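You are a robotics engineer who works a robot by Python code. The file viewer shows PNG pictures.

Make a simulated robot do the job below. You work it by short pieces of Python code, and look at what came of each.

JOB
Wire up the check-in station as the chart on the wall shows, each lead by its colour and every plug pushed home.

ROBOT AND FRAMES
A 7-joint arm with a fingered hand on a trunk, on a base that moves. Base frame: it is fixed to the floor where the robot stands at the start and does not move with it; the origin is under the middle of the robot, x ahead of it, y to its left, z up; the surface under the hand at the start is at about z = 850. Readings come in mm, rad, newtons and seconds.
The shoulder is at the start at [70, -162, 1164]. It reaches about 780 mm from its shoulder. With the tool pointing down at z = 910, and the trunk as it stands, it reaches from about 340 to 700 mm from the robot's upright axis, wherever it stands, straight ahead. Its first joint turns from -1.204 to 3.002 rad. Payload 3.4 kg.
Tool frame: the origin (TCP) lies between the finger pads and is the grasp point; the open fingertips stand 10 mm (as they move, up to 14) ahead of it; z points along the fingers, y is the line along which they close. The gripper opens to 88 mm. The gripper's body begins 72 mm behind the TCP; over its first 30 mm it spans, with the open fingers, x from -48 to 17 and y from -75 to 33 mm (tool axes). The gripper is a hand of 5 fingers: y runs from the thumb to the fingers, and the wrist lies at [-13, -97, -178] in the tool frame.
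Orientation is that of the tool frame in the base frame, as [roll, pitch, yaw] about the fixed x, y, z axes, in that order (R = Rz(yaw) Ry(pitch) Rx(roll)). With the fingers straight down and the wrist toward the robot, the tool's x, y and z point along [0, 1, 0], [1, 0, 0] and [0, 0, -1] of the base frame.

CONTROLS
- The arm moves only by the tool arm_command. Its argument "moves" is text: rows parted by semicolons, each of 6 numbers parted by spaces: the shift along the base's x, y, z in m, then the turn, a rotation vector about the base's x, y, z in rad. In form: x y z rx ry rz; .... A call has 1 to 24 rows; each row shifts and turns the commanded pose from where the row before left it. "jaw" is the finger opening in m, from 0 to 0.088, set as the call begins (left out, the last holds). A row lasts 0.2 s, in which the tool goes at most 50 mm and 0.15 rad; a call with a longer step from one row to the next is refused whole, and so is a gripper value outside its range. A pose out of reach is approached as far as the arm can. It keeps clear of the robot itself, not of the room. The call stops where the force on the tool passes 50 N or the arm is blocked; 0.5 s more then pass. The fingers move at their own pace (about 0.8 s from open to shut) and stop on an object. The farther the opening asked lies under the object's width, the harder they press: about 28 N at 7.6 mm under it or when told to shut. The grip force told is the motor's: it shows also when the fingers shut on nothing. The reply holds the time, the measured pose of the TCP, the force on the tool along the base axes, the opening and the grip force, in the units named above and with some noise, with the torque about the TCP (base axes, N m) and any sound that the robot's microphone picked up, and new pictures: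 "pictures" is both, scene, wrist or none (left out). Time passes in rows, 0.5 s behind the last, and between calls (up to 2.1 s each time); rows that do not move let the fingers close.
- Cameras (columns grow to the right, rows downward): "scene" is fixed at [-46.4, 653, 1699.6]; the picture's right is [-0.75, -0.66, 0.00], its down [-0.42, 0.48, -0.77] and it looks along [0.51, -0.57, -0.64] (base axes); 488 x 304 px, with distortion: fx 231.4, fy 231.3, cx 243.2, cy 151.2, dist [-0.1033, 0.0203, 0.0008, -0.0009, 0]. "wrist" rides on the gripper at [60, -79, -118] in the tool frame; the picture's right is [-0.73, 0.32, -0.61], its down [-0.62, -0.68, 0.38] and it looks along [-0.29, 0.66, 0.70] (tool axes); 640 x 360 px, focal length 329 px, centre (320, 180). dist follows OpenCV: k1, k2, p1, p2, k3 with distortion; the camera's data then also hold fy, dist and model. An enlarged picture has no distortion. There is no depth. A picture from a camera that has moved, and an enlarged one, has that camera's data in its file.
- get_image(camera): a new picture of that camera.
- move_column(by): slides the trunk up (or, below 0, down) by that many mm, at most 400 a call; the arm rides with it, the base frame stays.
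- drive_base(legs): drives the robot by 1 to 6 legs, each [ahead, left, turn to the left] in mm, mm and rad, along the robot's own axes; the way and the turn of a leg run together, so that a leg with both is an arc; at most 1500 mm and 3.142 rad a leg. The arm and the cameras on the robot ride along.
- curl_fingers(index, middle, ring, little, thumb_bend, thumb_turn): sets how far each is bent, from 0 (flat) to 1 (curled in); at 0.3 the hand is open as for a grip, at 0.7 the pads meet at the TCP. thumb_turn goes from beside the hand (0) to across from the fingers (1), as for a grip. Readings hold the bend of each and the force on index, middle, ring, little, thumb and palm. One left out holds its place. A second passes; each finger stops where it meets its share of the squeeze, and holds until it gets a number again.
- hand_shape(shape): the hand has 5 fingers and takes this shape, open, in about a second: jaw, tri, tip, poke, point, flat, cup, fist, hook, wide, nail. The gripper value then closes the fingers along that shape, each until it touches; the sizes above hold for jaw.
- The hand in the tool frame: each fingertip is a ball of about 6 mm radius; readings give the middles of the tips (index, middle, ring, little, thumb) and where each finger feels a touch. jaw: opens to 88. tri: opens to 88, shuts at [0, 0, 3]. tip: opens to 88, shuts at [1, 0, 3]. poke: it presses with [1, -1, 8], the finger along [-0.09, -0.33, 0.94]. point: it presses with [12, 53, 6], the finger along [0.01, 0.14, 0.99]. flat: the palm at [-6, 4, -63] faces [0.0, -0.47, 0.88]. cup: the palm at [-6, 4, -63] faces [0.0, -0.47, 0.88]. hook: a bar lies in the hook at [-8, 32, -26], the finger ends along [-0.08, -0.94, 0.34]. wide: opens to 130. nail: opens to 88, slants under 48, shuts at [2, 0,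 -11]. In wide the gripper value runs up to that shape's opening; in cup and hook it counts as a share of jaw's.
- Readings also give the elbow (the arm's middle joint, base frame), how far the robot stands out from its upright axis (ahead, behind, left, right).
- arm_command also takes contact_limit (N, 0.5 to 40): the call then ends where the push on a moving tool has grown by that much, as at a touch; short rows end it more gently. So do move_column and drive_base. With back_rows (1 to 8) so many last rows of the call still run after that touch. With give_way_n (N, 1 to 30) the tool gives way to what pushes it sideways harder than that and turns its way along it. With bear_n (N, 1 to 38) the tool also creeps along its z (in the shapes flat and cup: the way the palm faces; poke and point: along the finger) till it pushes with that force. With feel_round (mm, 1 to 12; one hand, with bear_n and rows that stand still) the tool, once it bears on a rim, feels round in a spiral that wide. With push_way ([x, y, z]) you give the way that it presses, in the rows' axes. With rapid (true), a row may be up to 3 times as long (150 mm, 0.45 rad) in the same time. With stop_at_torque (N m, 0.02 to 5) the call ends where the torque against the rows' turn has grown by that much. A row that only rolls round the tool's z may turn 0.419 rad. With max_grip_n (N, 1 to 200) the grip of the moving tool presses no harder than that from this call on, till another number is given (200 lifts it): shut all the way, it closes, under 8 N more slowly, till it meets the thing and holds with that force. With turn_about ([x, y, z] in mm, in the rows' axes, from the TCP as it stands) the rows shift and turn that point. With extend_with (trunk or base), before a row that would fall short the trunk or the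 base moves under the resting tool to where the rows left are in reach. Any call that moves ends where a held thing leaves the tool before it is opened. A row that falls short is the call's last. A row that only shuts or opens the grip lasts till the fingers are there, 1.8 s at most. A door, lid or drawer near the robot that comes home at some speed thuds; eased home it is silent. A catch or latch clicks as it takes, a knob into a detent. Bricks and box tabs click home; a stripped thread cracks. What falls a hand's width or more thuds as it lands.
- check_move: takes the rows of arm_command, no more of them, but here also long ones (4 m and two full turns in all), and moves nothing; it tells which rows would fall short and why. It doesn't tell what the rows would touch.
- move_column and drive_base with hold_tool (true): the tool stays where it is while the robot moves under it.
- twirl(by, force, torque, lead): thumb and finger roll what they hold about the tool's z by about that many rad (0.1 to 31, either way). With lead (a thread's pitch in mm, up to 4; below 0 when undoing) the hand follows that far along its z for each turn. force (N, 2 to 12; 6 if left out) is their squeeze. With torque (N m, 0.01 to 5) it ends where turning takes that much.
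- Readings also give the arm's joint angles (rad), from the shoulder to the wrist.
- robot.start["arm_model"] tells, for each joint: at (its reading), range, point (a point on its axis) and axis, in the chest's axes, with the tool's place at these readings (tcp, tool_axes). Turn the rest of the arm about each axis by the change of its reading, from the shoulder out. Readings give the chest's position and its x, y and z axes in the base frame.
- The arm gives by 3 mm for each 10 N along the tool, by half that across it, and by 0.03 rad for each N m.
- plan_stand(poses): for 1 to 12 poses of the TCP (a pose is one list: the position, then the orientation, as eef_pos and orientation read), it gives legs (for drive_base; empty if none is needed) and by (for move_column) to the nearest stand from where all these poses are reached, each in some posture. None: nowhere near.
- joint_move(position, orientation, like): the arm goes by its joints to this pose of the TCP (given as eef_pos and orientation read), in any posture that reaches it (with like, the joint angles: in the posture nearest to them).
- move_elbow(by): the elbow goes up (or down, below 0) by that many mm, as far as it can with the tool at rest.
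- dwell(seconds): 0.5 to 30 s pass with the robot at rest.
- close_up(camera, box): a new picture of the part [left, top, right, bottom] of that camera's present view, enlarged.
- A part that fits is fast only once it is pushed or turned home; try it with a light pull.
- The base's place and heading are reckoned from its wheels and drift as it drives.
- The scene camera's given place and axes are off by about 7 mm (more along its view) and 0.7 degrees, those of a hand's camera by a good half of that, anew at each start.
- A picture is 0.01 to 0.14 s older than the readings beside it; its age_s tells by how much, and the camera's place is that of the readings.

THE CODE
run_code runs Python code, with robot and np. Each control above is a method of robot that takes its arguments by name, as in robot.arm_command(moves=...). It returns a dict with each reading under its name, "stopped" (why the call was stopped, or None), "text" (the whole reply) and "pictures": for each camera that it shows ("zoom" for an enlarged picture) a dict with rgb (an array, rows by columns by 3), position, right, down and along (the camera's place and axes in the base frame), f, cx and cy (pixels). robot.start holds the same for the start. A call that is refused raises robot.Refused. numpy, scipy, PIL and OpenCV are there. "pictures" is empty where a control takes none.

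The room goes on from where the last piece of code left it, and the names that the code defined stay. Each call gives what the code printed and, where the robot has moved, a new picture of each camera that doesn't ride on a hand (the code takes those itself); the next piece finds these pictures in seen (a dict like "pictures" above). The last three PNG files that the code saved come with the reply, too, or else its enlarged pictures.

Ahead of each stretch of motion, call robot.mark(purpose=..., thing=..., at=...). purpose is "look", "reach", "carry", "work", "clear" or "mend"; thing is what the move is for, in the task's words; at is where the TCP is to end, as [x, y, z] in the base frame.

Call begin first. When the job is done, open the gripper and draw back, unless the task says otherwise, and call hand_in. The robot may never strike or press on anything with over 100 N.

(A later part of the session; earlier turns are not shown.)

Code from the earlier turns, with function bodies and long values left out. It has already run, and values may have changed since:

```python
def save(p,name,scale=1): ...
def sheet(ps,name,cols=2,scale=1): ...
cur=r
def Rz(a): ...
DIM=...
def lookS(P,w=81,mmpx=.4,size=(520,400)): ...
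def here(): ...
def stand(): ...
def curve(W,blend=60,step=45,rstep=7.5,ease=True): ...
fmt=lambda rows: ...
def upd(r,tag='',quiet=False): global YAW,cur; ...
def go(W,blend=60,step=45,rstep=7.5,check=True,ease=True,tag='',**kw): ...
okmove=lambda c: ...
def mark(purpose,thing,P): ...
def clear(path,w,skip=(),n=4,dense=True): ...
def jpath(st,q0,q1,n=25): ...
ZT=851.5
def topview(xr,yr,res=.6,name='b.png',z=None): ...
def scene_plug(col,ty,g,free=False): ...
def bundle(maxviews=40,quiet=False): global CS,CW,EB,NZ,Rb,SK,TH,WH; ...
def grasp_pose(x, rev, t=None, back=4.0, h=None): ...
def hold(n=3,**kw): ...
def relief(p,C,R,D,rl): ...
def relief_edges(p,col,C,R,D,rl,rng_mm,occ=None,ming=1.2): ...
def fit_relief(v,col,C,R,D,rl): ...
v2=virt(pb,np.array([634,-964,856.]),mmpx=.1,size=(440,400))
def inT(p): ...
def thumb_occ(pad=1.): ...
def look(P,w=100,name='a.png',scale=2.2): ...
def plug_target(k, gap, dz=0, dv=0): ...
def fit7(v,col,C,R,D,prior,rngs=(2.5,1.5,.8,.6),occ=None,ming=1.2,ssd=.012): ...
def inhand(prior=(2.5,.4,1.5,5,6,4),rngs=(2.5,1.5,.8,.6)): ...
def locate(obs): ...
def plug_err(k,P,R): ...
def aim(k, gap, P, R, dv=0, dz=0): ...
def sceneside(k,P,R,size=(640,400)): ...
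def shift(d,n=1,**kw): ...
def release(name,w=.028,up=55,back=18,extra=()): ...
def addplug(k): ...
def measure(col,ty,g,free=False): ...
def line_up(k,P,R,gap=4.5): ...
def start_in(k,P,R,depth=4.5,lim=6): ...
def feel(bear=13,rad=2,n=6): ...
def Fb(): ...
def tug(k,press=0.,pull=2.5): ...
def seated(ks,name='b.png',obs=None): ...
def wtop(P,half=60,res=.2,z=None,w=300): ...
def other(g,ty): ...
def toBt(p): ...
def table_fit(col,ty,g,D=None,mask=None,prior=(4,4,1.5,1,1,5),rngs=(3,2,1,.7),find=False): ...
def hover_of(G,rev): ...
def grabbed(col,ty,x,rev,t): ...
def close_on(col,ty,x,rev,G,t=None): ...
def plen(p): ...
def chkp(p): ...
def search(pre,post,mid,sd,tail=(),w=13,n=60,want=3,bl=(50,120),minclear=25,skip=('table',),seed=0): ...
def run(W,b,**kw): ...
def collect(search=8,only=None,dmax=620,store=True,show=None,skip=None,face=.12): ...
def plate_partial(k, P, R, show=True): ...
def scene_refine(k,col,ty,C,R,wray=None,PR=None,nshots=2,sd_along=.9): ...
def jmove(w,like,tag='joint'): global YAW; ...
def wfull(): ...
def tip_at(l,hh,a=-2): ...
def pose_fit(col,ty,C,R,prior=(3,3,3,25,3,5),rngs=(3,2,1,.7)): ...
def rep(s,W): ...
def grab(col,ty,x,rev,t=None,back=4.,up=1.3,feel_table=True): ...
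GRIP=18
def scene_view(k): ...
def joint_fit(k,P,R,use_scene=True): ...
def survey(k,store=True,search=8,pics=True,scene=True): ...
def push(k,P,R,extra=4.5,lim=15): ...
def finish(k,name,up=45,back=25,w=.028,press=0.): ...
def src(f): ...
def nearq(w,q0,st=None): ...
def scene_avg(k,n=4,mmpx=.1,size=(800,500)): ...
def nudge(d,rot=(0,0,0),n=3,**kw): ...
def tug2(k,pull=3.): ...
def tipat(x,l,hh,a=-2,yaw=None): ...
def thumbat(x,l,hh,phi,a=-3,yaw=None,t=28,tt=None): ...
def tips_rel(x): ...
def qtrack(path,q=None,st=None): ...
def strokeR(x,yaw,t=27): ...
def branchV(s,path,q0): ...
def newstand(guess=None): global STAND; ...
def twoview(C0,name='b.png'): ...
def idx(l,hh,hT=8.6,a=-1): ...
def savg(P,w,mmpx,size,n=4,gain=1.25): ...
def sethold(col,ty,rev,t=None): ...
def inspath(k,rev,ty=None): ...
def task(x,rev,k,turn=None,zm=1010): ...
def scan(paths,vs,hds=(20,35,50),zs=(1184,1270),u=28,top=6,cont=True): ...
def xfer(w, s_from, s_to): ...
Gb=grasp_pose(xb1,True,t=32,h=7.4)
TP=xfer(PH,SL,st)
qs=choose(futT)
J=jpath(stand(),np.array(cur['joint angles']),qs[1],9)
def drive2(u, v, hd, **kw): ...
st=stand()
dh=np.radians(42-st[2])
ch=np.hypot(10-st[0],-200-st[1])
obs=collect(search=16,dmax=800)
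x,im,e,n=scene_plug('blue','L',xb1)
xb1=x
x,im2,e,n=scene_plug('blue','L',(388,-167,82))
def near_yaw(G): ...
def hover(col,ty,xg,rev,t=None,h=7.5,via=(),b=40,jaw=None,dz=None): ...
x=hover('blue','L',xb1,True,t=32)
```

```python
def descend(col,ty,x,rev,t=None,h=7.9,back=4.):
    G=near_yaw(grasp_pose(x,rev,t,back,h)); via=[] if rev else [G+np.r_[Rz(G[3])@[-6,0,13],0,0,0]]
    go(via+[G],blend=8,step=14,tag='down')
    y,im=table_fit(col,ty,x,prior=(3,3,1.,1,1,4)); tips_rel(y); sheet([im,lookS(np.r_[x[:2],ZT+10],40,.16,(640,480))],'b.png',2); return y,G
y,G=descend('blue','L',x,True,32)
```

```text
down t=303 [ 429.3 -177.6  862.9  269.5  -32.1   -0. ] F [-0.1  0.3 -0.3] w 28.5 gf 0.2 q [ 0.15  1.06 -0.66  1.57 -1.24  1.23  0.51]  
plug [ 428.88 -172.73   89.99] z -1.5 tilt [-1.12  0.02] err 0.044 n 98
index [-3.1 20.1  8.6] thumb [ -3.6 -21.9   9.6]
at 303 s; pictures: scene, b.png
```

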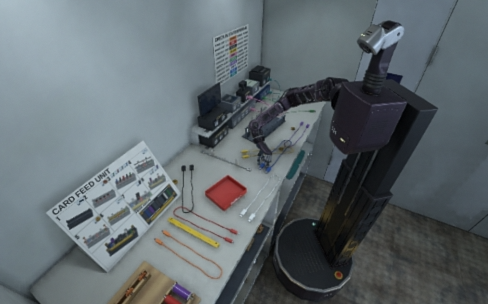

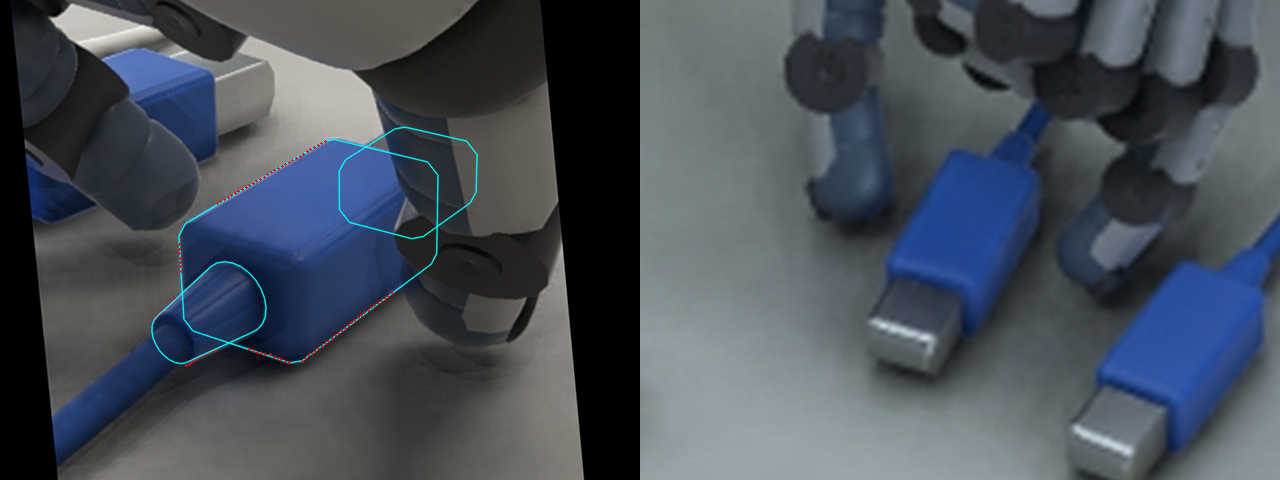

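```python
def pinch(col,ty,y,rev,t=None,h=7.5,back=4.):
    dz=np.clip((y[3]-ZT-DIM[ty][2]/2)*.7,-2,1.5); G=near_yaw(grasp_pose(y,rev,t,back,h+dz)); e=G-here()
    if 'touch' in cur or cur['ft_force'][2]>1.8: e[2]=max(e[2],.7)
    assert np.abs(e[:3]).max()<6,e
    rows=nudge(e[:3]*.9,[0,0,e[3]],1)+[np.zeros(6)]*3
    r=upd(robot.arm_command(moves=fmt(rows),jaw=0.0,max_grip_n=GRIP),'grip'); assert r['grip_width']>4
    grabbed(col,ty,y,rev,G[4]); inhand(); im=inhand(); sheet([im,lookS(np.r_[y[:2],ZT+10],40,.16,(640,400))],'b.png',2); print(cur['fingertips'][0],cur['fingertips'][4])
pinch('blue','L',y,True,32)
```

```text
grip t=304 [ 430.8 -177.4  860.3  269.9  -32.1   -0.2] F [ 0.2 -0.7 -0.1] w 11.3 gf 10.4 q [ 0.16  1.05 -0.66  1.56 -1.24  1.24  0.49]  mean force: [0.18, 0.39, 0.77] | touch: [[-0.3, 8.6, 2.9], -, -, -, [-0.4, -7.1, 2.3]]
in hand: ball [-2.46 -0.07  0.52] rpy [-4.3  -1.09 -1.94] scale -0.1 sd [0.57 0.36 0.31 0.75 0.91 1.16] err 0.043 n 92
in hand: ball [-2.38  0.05  0.46] rpy [-4.39 -0.79 -1.65] scale 0.2 sd [0.52 0.37 0.26 0.75 0.85 1.17] err 0.036 n 92
[-0.2, 11.9, 4.1] [0.1, -10.8, 2.3]
at 304 s; pictures: scene, b.png
```

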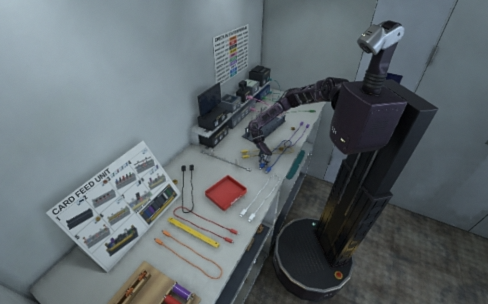

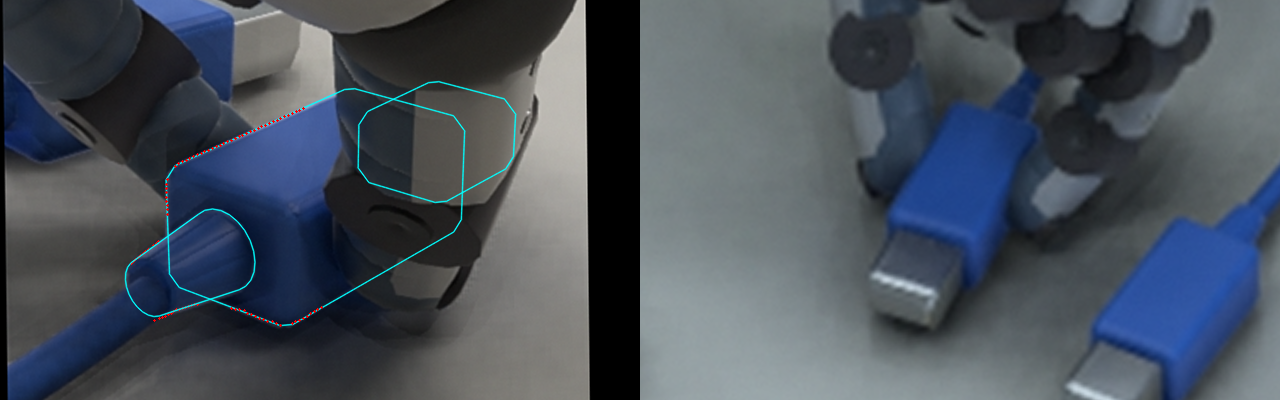

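```python
h=here(); W=[h+[0,0,50,0,0,0],[515,-300,985,240,-32,0],[540,-430,1035,200,-32,0],[492,-504,1040,178,-32,0]]
p=curve([h]+W,60,45,7.8); print(len(p),chkp(p),clear(p[2:],12,n=3)); print(qtrack(p)[::4].round(2)); print(rep(stand(),[h]+W))
```

```text
16 every row is in reach [(53.9, 'cam', 'pinC'), (63.5, 'ttip', 'pinC'), (66.0, 'thumb', 'pinC')]
[[ 0.16  1.05 -0.66  1.54 -1.23  1.25  0.48]
 [-0.24  1.55 -0.44  1.69 -0.65  0.99  0.36]
 [-0.07  1.94 -1.07  1.66  0.29  0.9  -0.15]
 [ 0.15  2.08 -1.55  1.72  0.76  0.9  -0.28]]
(0.38, [1.1, 1.2, -2.0, 1.5, -0.6, 0.8, 0.1])
at 304 s; pictures: scene
```

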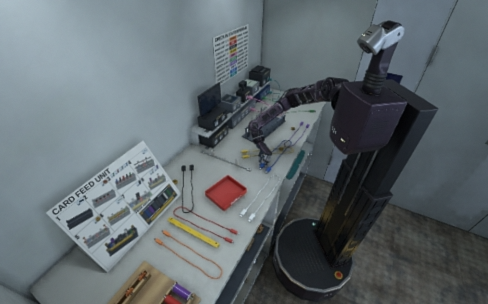

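```python
mark('carry','blue plug to LAN 2 of the switch',plug_target('L2',4))
run(W,60,tag='peel'); look([420,-370,890],85,'a.png',2.4)
```

```text
peel t=308 [ 491.9 -506.8 1040.9  178.2  -32.     0.3] F [ 0.8 -0.4 -0.5] w 11.6 gf 8.2 q [ 0.37  2.15 -1.82  1.8   0.87  0.84 -0.33]  touch: [[1.2, 9.4, 2.8], -, -, -, [2.3, -7.0, 2.7]]
at 308 s; pictures: scene, a.png
```

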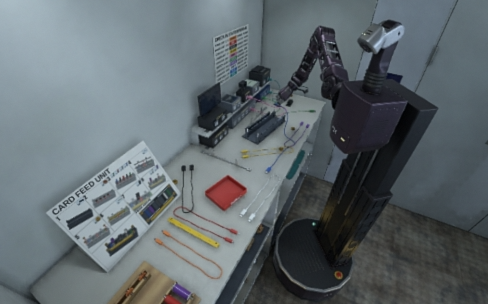

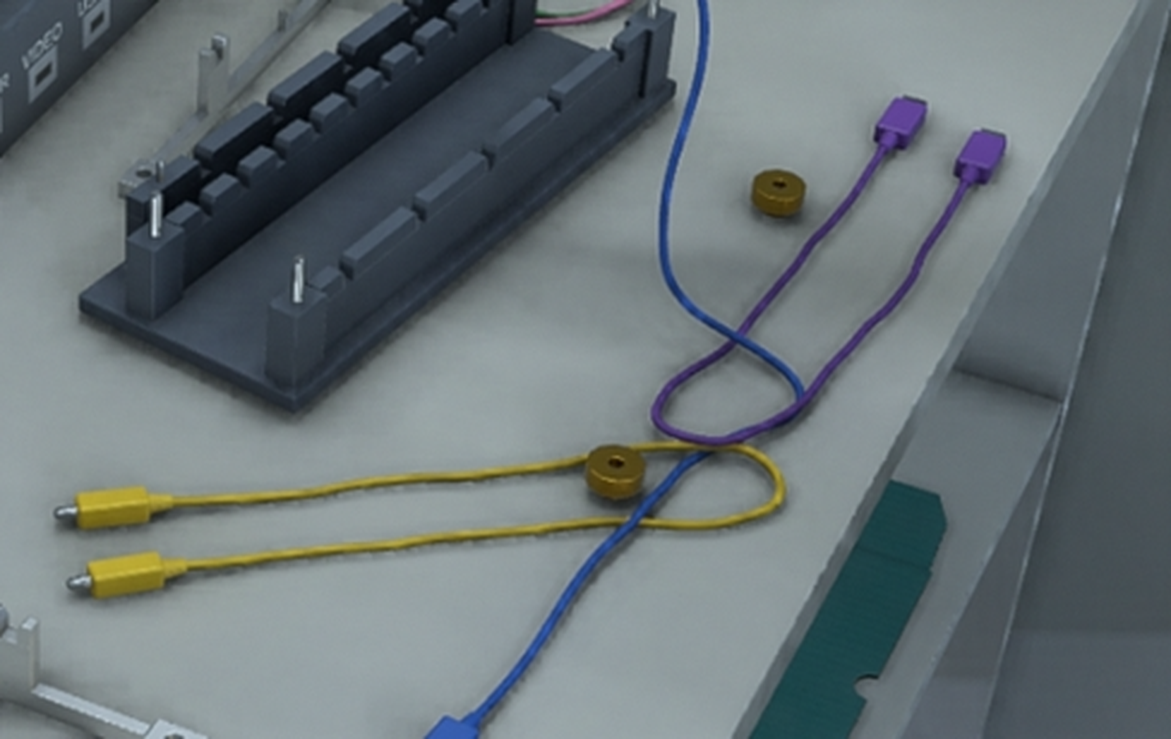

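```python
def legs_to(pts,**kw):
    st=stand(); p=np.array(st[:2]); L=[]
    for q_ in pts:
        d=Rz(st[2]).T@np.r_[np.array(q_)-p,0]; L.append([float(d[0]),float(d[1]),0.]); p=np.array(q_)
    r=upd(robot.drive_base(legs=L,**kw),'drive'); newstand(); print('stand',np.round(stand(),1)); return r
legs_to([(-122,-320),(-125,-520)]); look([390,-480,890],100,'a.png',2.4)
```

```text
drive t=311 [ 345.6 -826.9 1039.5  178.2  -32.     0.3] F [-0.5 -0.8 -0.4] w 10.6 gf 8.8 q [ 0.37  2.15 -1.82  1.8   0.86  0.84 -0.33]  touch: [[-0.1, 8.9, 2.4], -, -, -, [-0.2, -6.8, 3.0]]
stand [-124.1 -524.8   40.5 1302.7]
at 311 s; pictures: scene, a.png
```

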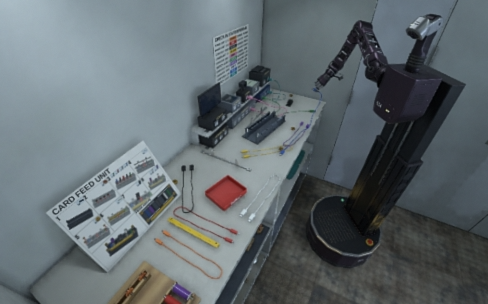

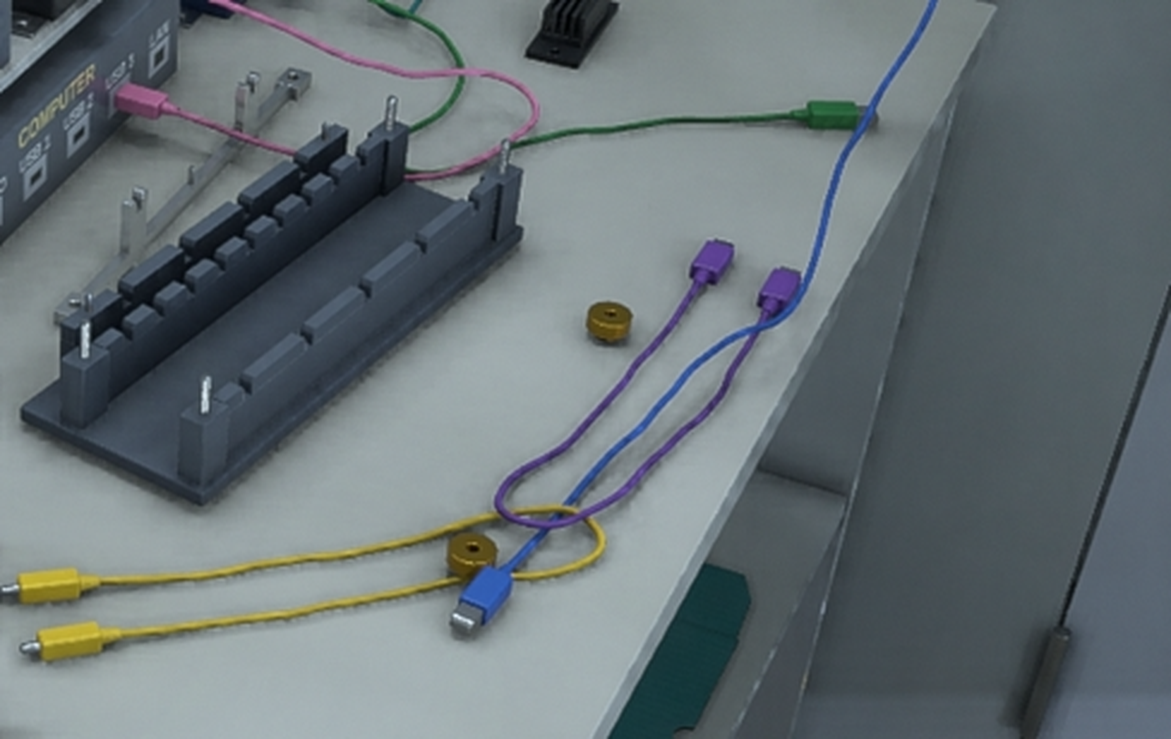

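```python
save(savg([375,-365,857],45,.13,(1200,800),5),'a.png'); im=topview((290,480),(-520,-240),res=.3,name='b.png')
```

```text
at 311 s; pictures: a.png, b.png
```

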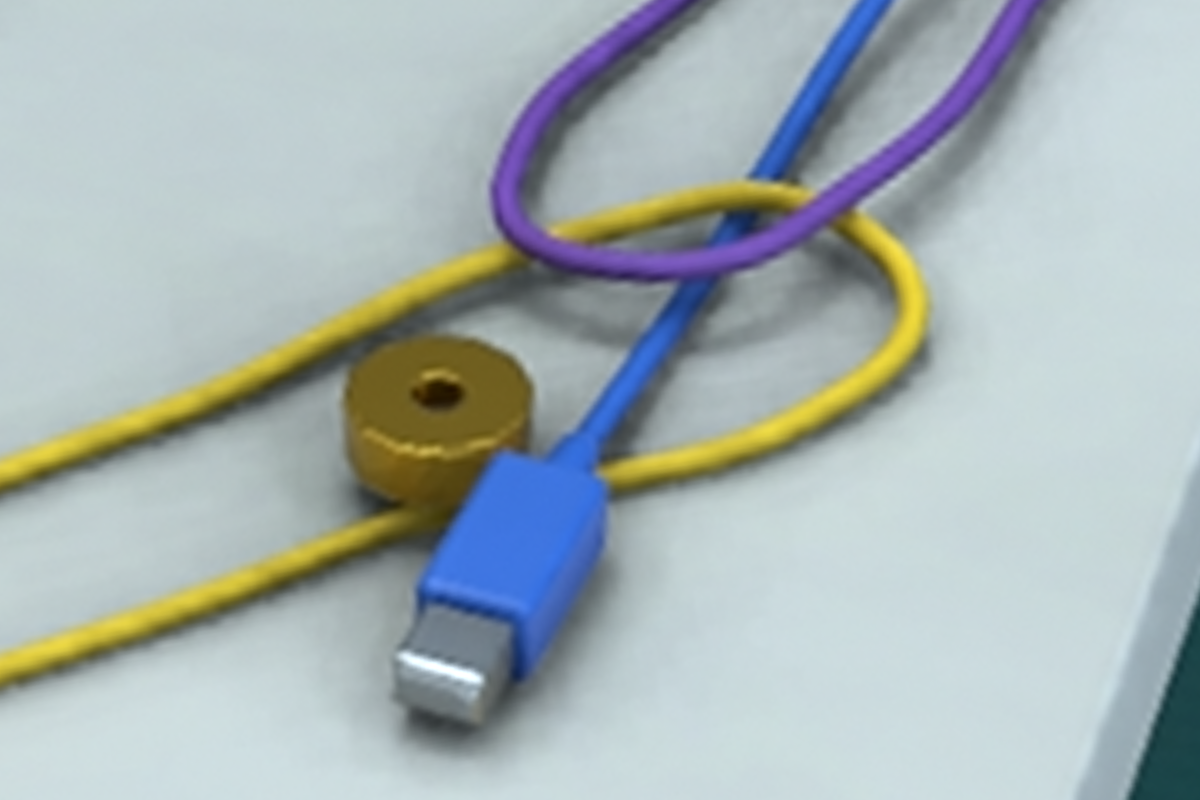

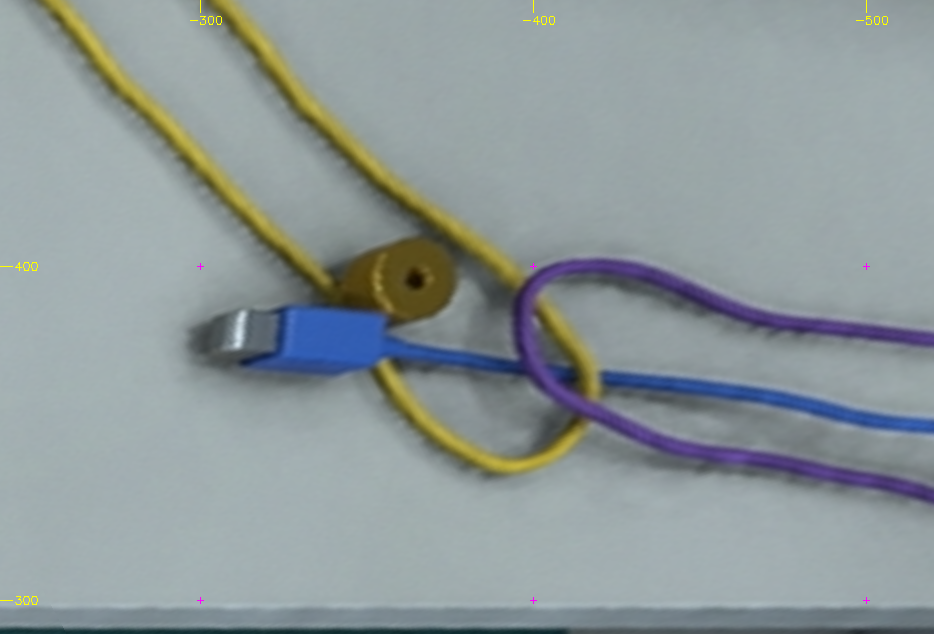

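```python
h=here(); go([h+[0,-25,45,0,0,0]],step=18,tag='pull'); save(savg([375,-385,860],45,.13,(1200,800),3),'a.png')
```

```text
pull t=312 [ 344.8 -851.3 1084.   178.2  -32.     0.3] F [ 0.8 -0.7 -0.1] w 10.6 gf 8.0 q [ 0.32  2.24 -1.8   1.74  0.8   0.96 -0.22]  touch: [[-0.4, 9.1, 2.6], -, -, -, [0.7, -6.4, 4.0]]
at 312 s; pictures: scene, a.png
```

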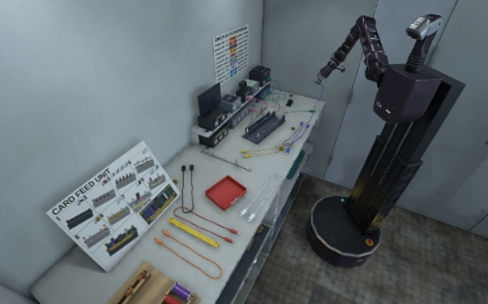

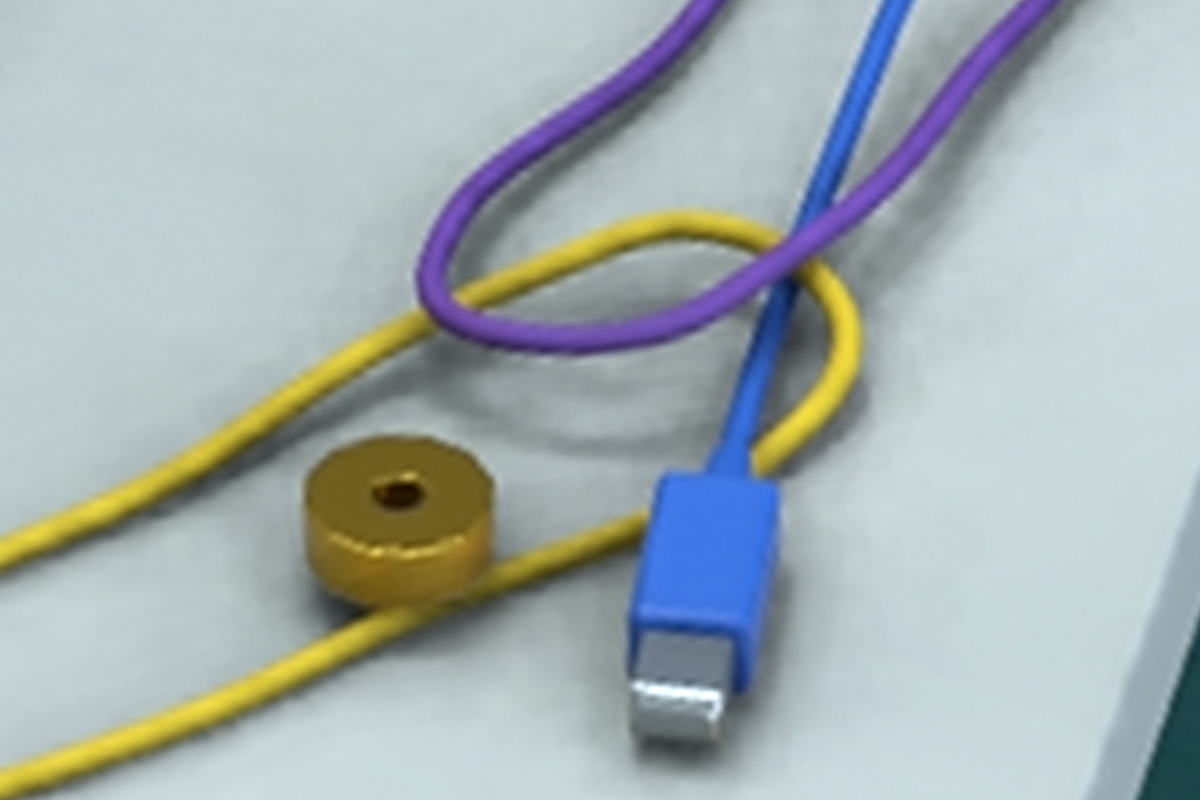

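```python
h=here(); go([h+[25,-10,75,0,0,0]],step=22,tag='pull'); save(savg([370,-415,870],55,.17,(1200,800),3),'a.png')
```

```text
pull t=314 [ 370.2 -861.8 1160.3  178.2  -32.     0.3] F [0.7 0.  0.3] w 10.6 gf 8.3 q [ 0.22  2.37 -1.69  1.65  0.74  1.11 -0.  ]  touch: [[0.1, 8.6, 3.2], -, -, -, [-0.7, -7.0, 2.7]]
at 314 s; pictures: scene, a.png
```

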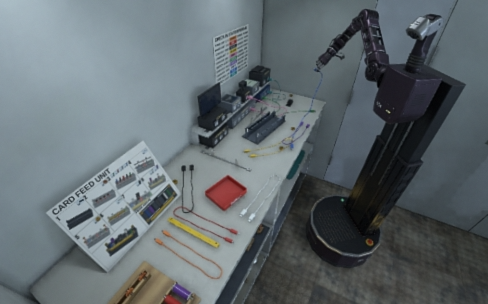

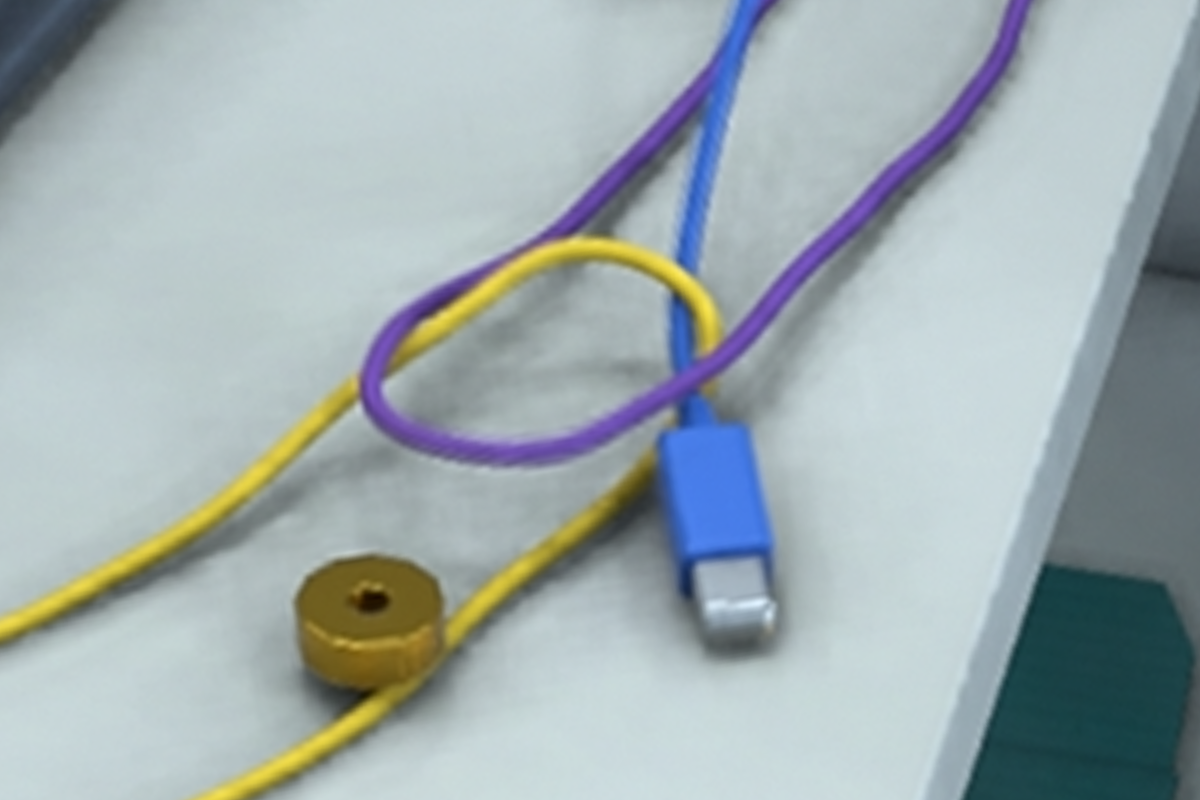

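```python
h=here(); W=[np.r_[440,-800,1275,h[3:]]]; p=curve([h]+W,5,25); print(chkp(p))
go(W,step=25,tag='pull'); save(savg([375,-425,880],55,.17,(1200,800),3),'a.png')
```

```text
every row is in reach
pull t=317 [ 440.3 -800.5 1273.1  178.2  -32.     0.3] F [ 0.2  0.3 -0.2] w 11.3 gf 8.1 q [ 0.12  2.53 -1.33  1.54  0.64  1.13  0.44]  touch: [[-0.1, 8.9, 2.7], -, -, -, [0.1, -7.6, 3.3]]
at 319 s; pictures: scene, a.png
```

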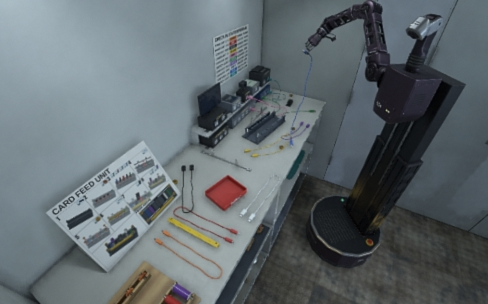

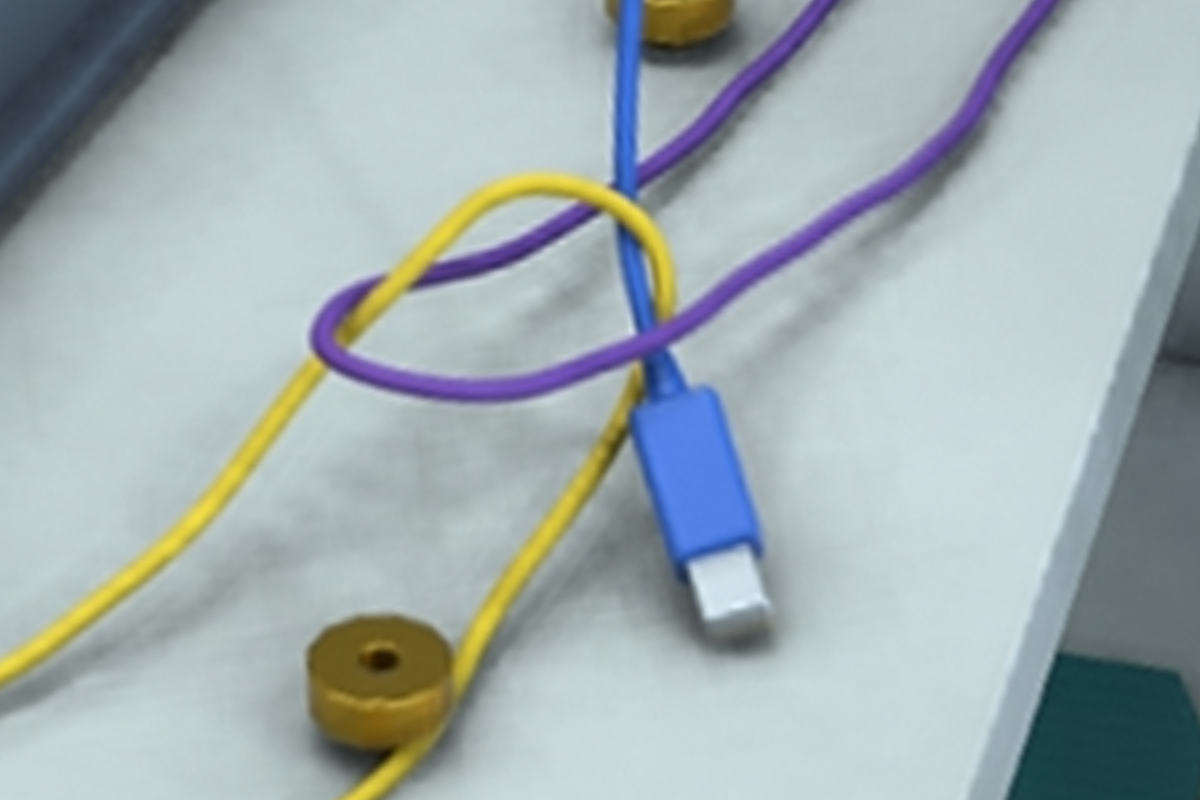

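```python
legs_to([(-70,-570)]); save(savg([385,-450,890],60,.2,(1200,800),3),'a.png')
```

```text
drive t=322 [ 493.7 -845.2 1276.1  178.5  -32.1    0.3] F [-0.4 -0.  -0.3] w 10.1 gf 8.2 q [ 0.12  2.54 -1.33  1.54  0.64  1.13  0.44]  touch: [[1.3, 7.7, 2.9], -, -, -, [1.6, -8.1, 2.7]]
stand [ -67.8 -570.3   40.6 1303. ]
at 324 s; pictures: scene, a.png
```

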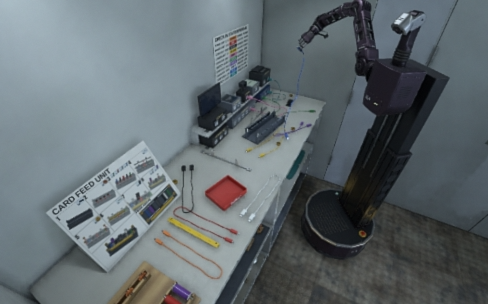

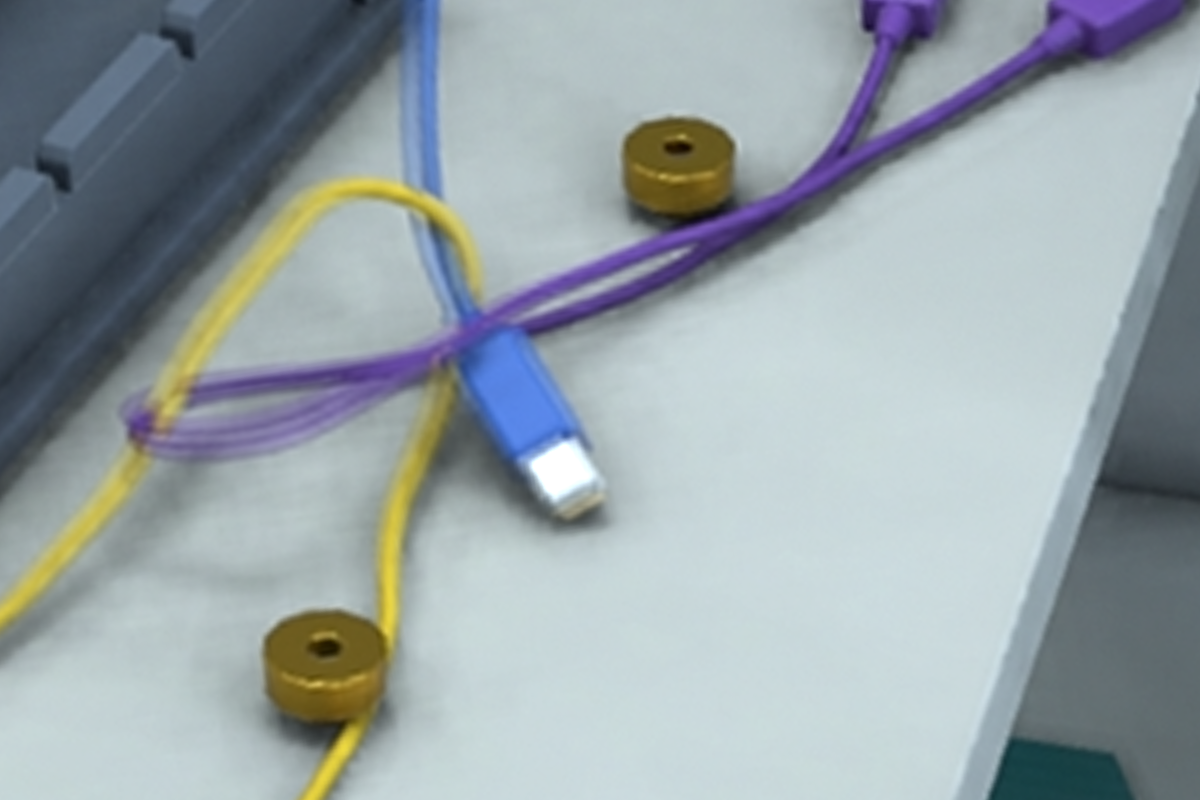

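```python
print(here(), stand())
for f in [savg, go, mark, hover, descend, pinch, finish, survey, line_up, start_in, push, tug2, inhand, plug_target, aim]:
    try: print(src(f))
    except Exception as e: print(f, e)
```

```text
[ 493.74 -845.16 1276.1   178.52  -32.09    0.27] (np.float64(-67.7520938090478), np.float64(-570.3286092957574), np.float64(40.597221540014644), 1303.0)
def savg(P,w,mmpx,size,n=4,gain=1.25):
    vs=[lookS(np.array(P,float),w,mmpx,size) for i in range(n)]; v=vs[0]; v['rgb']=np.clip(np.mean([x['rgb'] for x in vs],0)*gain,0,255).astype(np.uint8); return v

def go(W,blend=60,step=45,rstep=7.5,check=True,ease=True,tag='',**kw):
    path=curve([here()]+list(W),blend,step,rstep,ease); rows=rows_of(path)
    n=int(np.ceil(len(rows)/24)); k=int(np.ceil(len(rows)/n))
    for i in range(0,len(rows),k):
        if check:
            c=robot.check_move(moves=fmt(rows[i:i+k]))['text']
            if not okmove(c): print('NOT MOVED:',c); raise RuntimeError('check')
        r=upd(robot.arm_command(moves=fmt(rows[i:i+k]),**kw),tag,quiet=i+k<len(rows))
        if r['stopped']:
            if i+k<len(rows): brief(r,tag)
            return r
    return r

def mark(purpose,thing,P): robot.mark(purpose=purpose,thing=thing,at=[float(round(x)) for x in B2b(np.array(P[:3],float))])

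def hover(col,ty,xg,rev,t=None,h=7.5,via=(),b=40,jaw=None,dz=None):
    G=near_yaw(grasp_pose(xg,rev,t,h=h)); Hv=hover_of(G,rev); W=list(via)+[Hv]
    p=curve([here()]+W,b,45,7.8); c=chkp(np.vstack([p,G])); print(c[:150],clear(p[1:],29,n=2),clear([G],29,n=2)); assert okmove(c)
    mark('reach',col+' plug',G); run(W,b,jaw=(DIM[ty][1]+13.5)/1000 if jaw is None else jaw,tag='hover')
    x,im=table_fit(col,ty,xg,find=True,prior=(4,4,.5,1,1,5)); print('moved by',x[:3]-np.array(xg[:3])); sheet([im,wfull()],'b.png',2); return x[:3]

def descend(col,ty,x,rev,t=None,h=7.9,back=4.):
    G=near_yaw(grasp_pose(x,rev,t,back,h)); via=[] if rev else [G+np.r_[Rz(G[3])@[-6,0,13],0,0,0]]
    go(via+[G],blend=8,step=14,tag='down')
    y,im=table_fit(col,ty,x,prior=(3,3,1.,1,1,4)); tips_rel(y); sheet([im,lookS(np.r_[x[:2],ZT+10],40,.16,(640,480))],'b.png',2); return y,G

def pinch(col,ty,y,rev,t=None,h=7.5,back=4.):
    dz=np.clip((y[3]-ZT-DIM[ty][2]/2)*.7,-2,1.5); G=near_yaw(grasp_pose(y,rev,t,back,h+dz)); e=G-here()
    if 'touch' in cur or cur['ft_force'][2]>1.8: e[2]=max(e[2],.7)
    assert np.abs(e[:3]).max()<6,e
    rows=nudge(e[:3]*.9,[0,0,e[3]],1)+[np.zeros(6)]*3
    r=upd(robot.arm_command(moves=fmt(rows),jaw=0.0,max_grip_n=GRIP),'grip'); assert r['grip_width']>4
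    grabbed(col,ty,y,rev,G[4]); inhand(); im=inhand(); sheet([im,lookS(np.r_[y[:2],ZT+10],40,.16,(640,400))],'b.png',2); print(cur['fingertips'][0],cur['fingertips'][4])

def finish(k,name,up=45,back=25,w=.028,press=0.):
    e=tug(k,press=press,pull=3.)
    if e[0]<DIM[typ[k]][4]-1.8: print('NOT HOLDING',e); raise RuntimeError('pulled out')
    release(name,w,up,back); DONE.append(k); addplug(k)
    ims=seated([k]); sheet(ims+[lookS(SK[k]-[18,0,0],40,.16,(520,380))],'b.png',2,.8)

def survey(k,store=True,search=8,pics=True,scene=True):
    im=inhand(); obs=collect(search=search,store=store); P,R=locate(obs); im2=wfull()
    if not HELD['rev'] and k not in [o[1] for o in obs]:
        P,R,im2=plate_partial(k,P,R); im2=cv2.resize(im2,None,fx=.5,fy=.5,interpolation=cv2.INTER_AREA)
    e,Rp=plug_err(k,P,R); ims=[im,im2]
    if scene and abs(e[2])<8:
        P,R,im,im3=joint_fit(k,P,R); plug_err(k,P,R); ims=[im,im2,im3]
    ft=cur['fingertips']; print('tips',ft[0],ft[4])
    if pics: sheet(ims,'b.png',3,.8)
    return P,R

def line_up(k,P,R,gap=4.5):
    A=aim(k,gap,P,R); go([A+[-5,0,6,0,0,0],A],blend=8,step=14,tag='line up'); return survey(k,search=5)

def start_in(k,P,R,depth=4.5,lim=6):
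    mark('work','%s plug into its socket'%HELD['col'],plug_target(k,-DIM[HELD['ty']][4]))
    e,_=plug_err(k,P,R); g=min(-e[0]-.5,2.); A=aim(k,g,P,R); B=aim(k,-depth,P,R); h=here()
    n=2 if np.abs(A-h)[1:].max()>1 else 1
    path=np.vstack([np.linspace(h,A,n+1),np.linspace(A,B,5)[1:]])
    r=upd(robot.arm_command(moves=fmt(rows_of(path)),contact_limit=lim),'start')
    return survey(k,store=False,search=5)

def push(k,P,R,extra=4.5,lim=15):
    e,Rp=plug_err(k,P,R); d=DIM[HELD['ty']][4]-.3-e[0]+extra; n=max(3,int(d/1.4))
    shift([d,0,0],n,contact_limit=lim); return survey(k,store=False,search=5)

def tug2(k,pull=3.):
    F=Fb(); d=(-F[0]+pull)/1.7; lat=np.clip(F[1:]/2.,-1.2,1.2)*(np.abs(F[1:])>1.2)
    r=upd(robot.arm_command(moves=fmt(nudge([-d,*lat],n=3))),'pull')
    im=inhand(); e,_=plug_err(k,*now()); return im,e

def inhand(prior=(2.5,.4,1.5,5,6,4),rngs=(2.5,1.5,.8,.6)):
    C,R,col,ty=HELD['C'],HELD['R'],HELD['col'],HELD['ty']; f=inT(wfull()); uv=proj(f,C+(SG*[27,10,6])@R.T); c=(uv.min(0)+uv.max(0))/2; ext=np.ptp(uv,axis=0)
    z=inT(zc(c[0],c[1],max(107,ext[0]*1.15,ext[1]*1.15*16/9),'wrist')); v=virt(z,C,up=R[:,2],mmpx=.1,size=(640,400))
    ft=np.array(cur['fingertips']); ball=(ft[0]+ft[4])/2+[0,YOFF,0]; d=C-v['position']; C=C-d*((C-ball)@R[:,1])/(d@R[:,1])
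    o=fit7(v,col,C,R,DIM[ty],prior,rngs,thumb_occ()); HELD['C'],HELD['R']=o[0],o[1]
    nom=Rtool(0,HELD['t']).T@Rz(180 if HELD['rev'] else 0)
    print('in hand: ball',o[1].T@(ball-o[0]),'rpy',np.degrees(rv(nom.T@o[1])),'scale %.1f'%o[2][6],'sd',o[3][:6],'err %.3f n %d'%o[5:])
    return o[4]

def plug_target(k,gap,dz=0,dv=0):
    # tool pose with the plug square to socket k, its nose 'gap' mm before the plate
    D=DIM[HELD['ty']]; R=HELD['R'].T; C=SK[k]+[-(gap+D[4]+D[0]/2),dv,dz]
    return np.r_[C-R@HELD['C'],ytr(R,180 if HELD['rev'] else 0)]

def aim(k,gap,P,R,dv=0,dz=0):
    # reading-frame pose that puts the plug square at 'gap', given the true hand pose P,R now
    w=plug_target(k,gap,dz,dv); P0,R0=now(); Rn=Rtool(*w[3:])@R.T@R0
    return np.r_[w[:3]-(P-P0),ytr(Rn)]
at 324 s; pictures: none, as the robot has not moved
```

```python
v=savg([400,-470,890],90,.3,(1200,800),4); save(v['rgb'],'a.png') if True else None
v2=savg([450,-600,950],450,1.0,(1200,800),3); save(v2['rgb'],'c.png')
f=wfull(); save(f['rgb'],'d.png')
print(cur['ft_force'],cur['grip_width'],cur.get('grip_force'))
```

```text
Traceback (most recent call last):
  File "code217", line 2, in <module>
    v=savg([400,-470,890],90,.3,(1200,800),4); save(v['rgb'],'a.png') if True else None
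                                               ~~~~^^^^^^^^^^^^^^^^^^
  File "code1", line 7, in save
    im=Image.fromarray(np.asarray(p['rgb']).astype(np.uint8))
                                  ~^^^^^^^
IndexError: only integers, slices (`:`), ellipsis (`...`), numpy.newaxis (`None`) and integer or boolean arrays are valid indices
at 329 s; pictures: 1461_zoom.png, 1462_zoom.png, 1463_zoom.png
```

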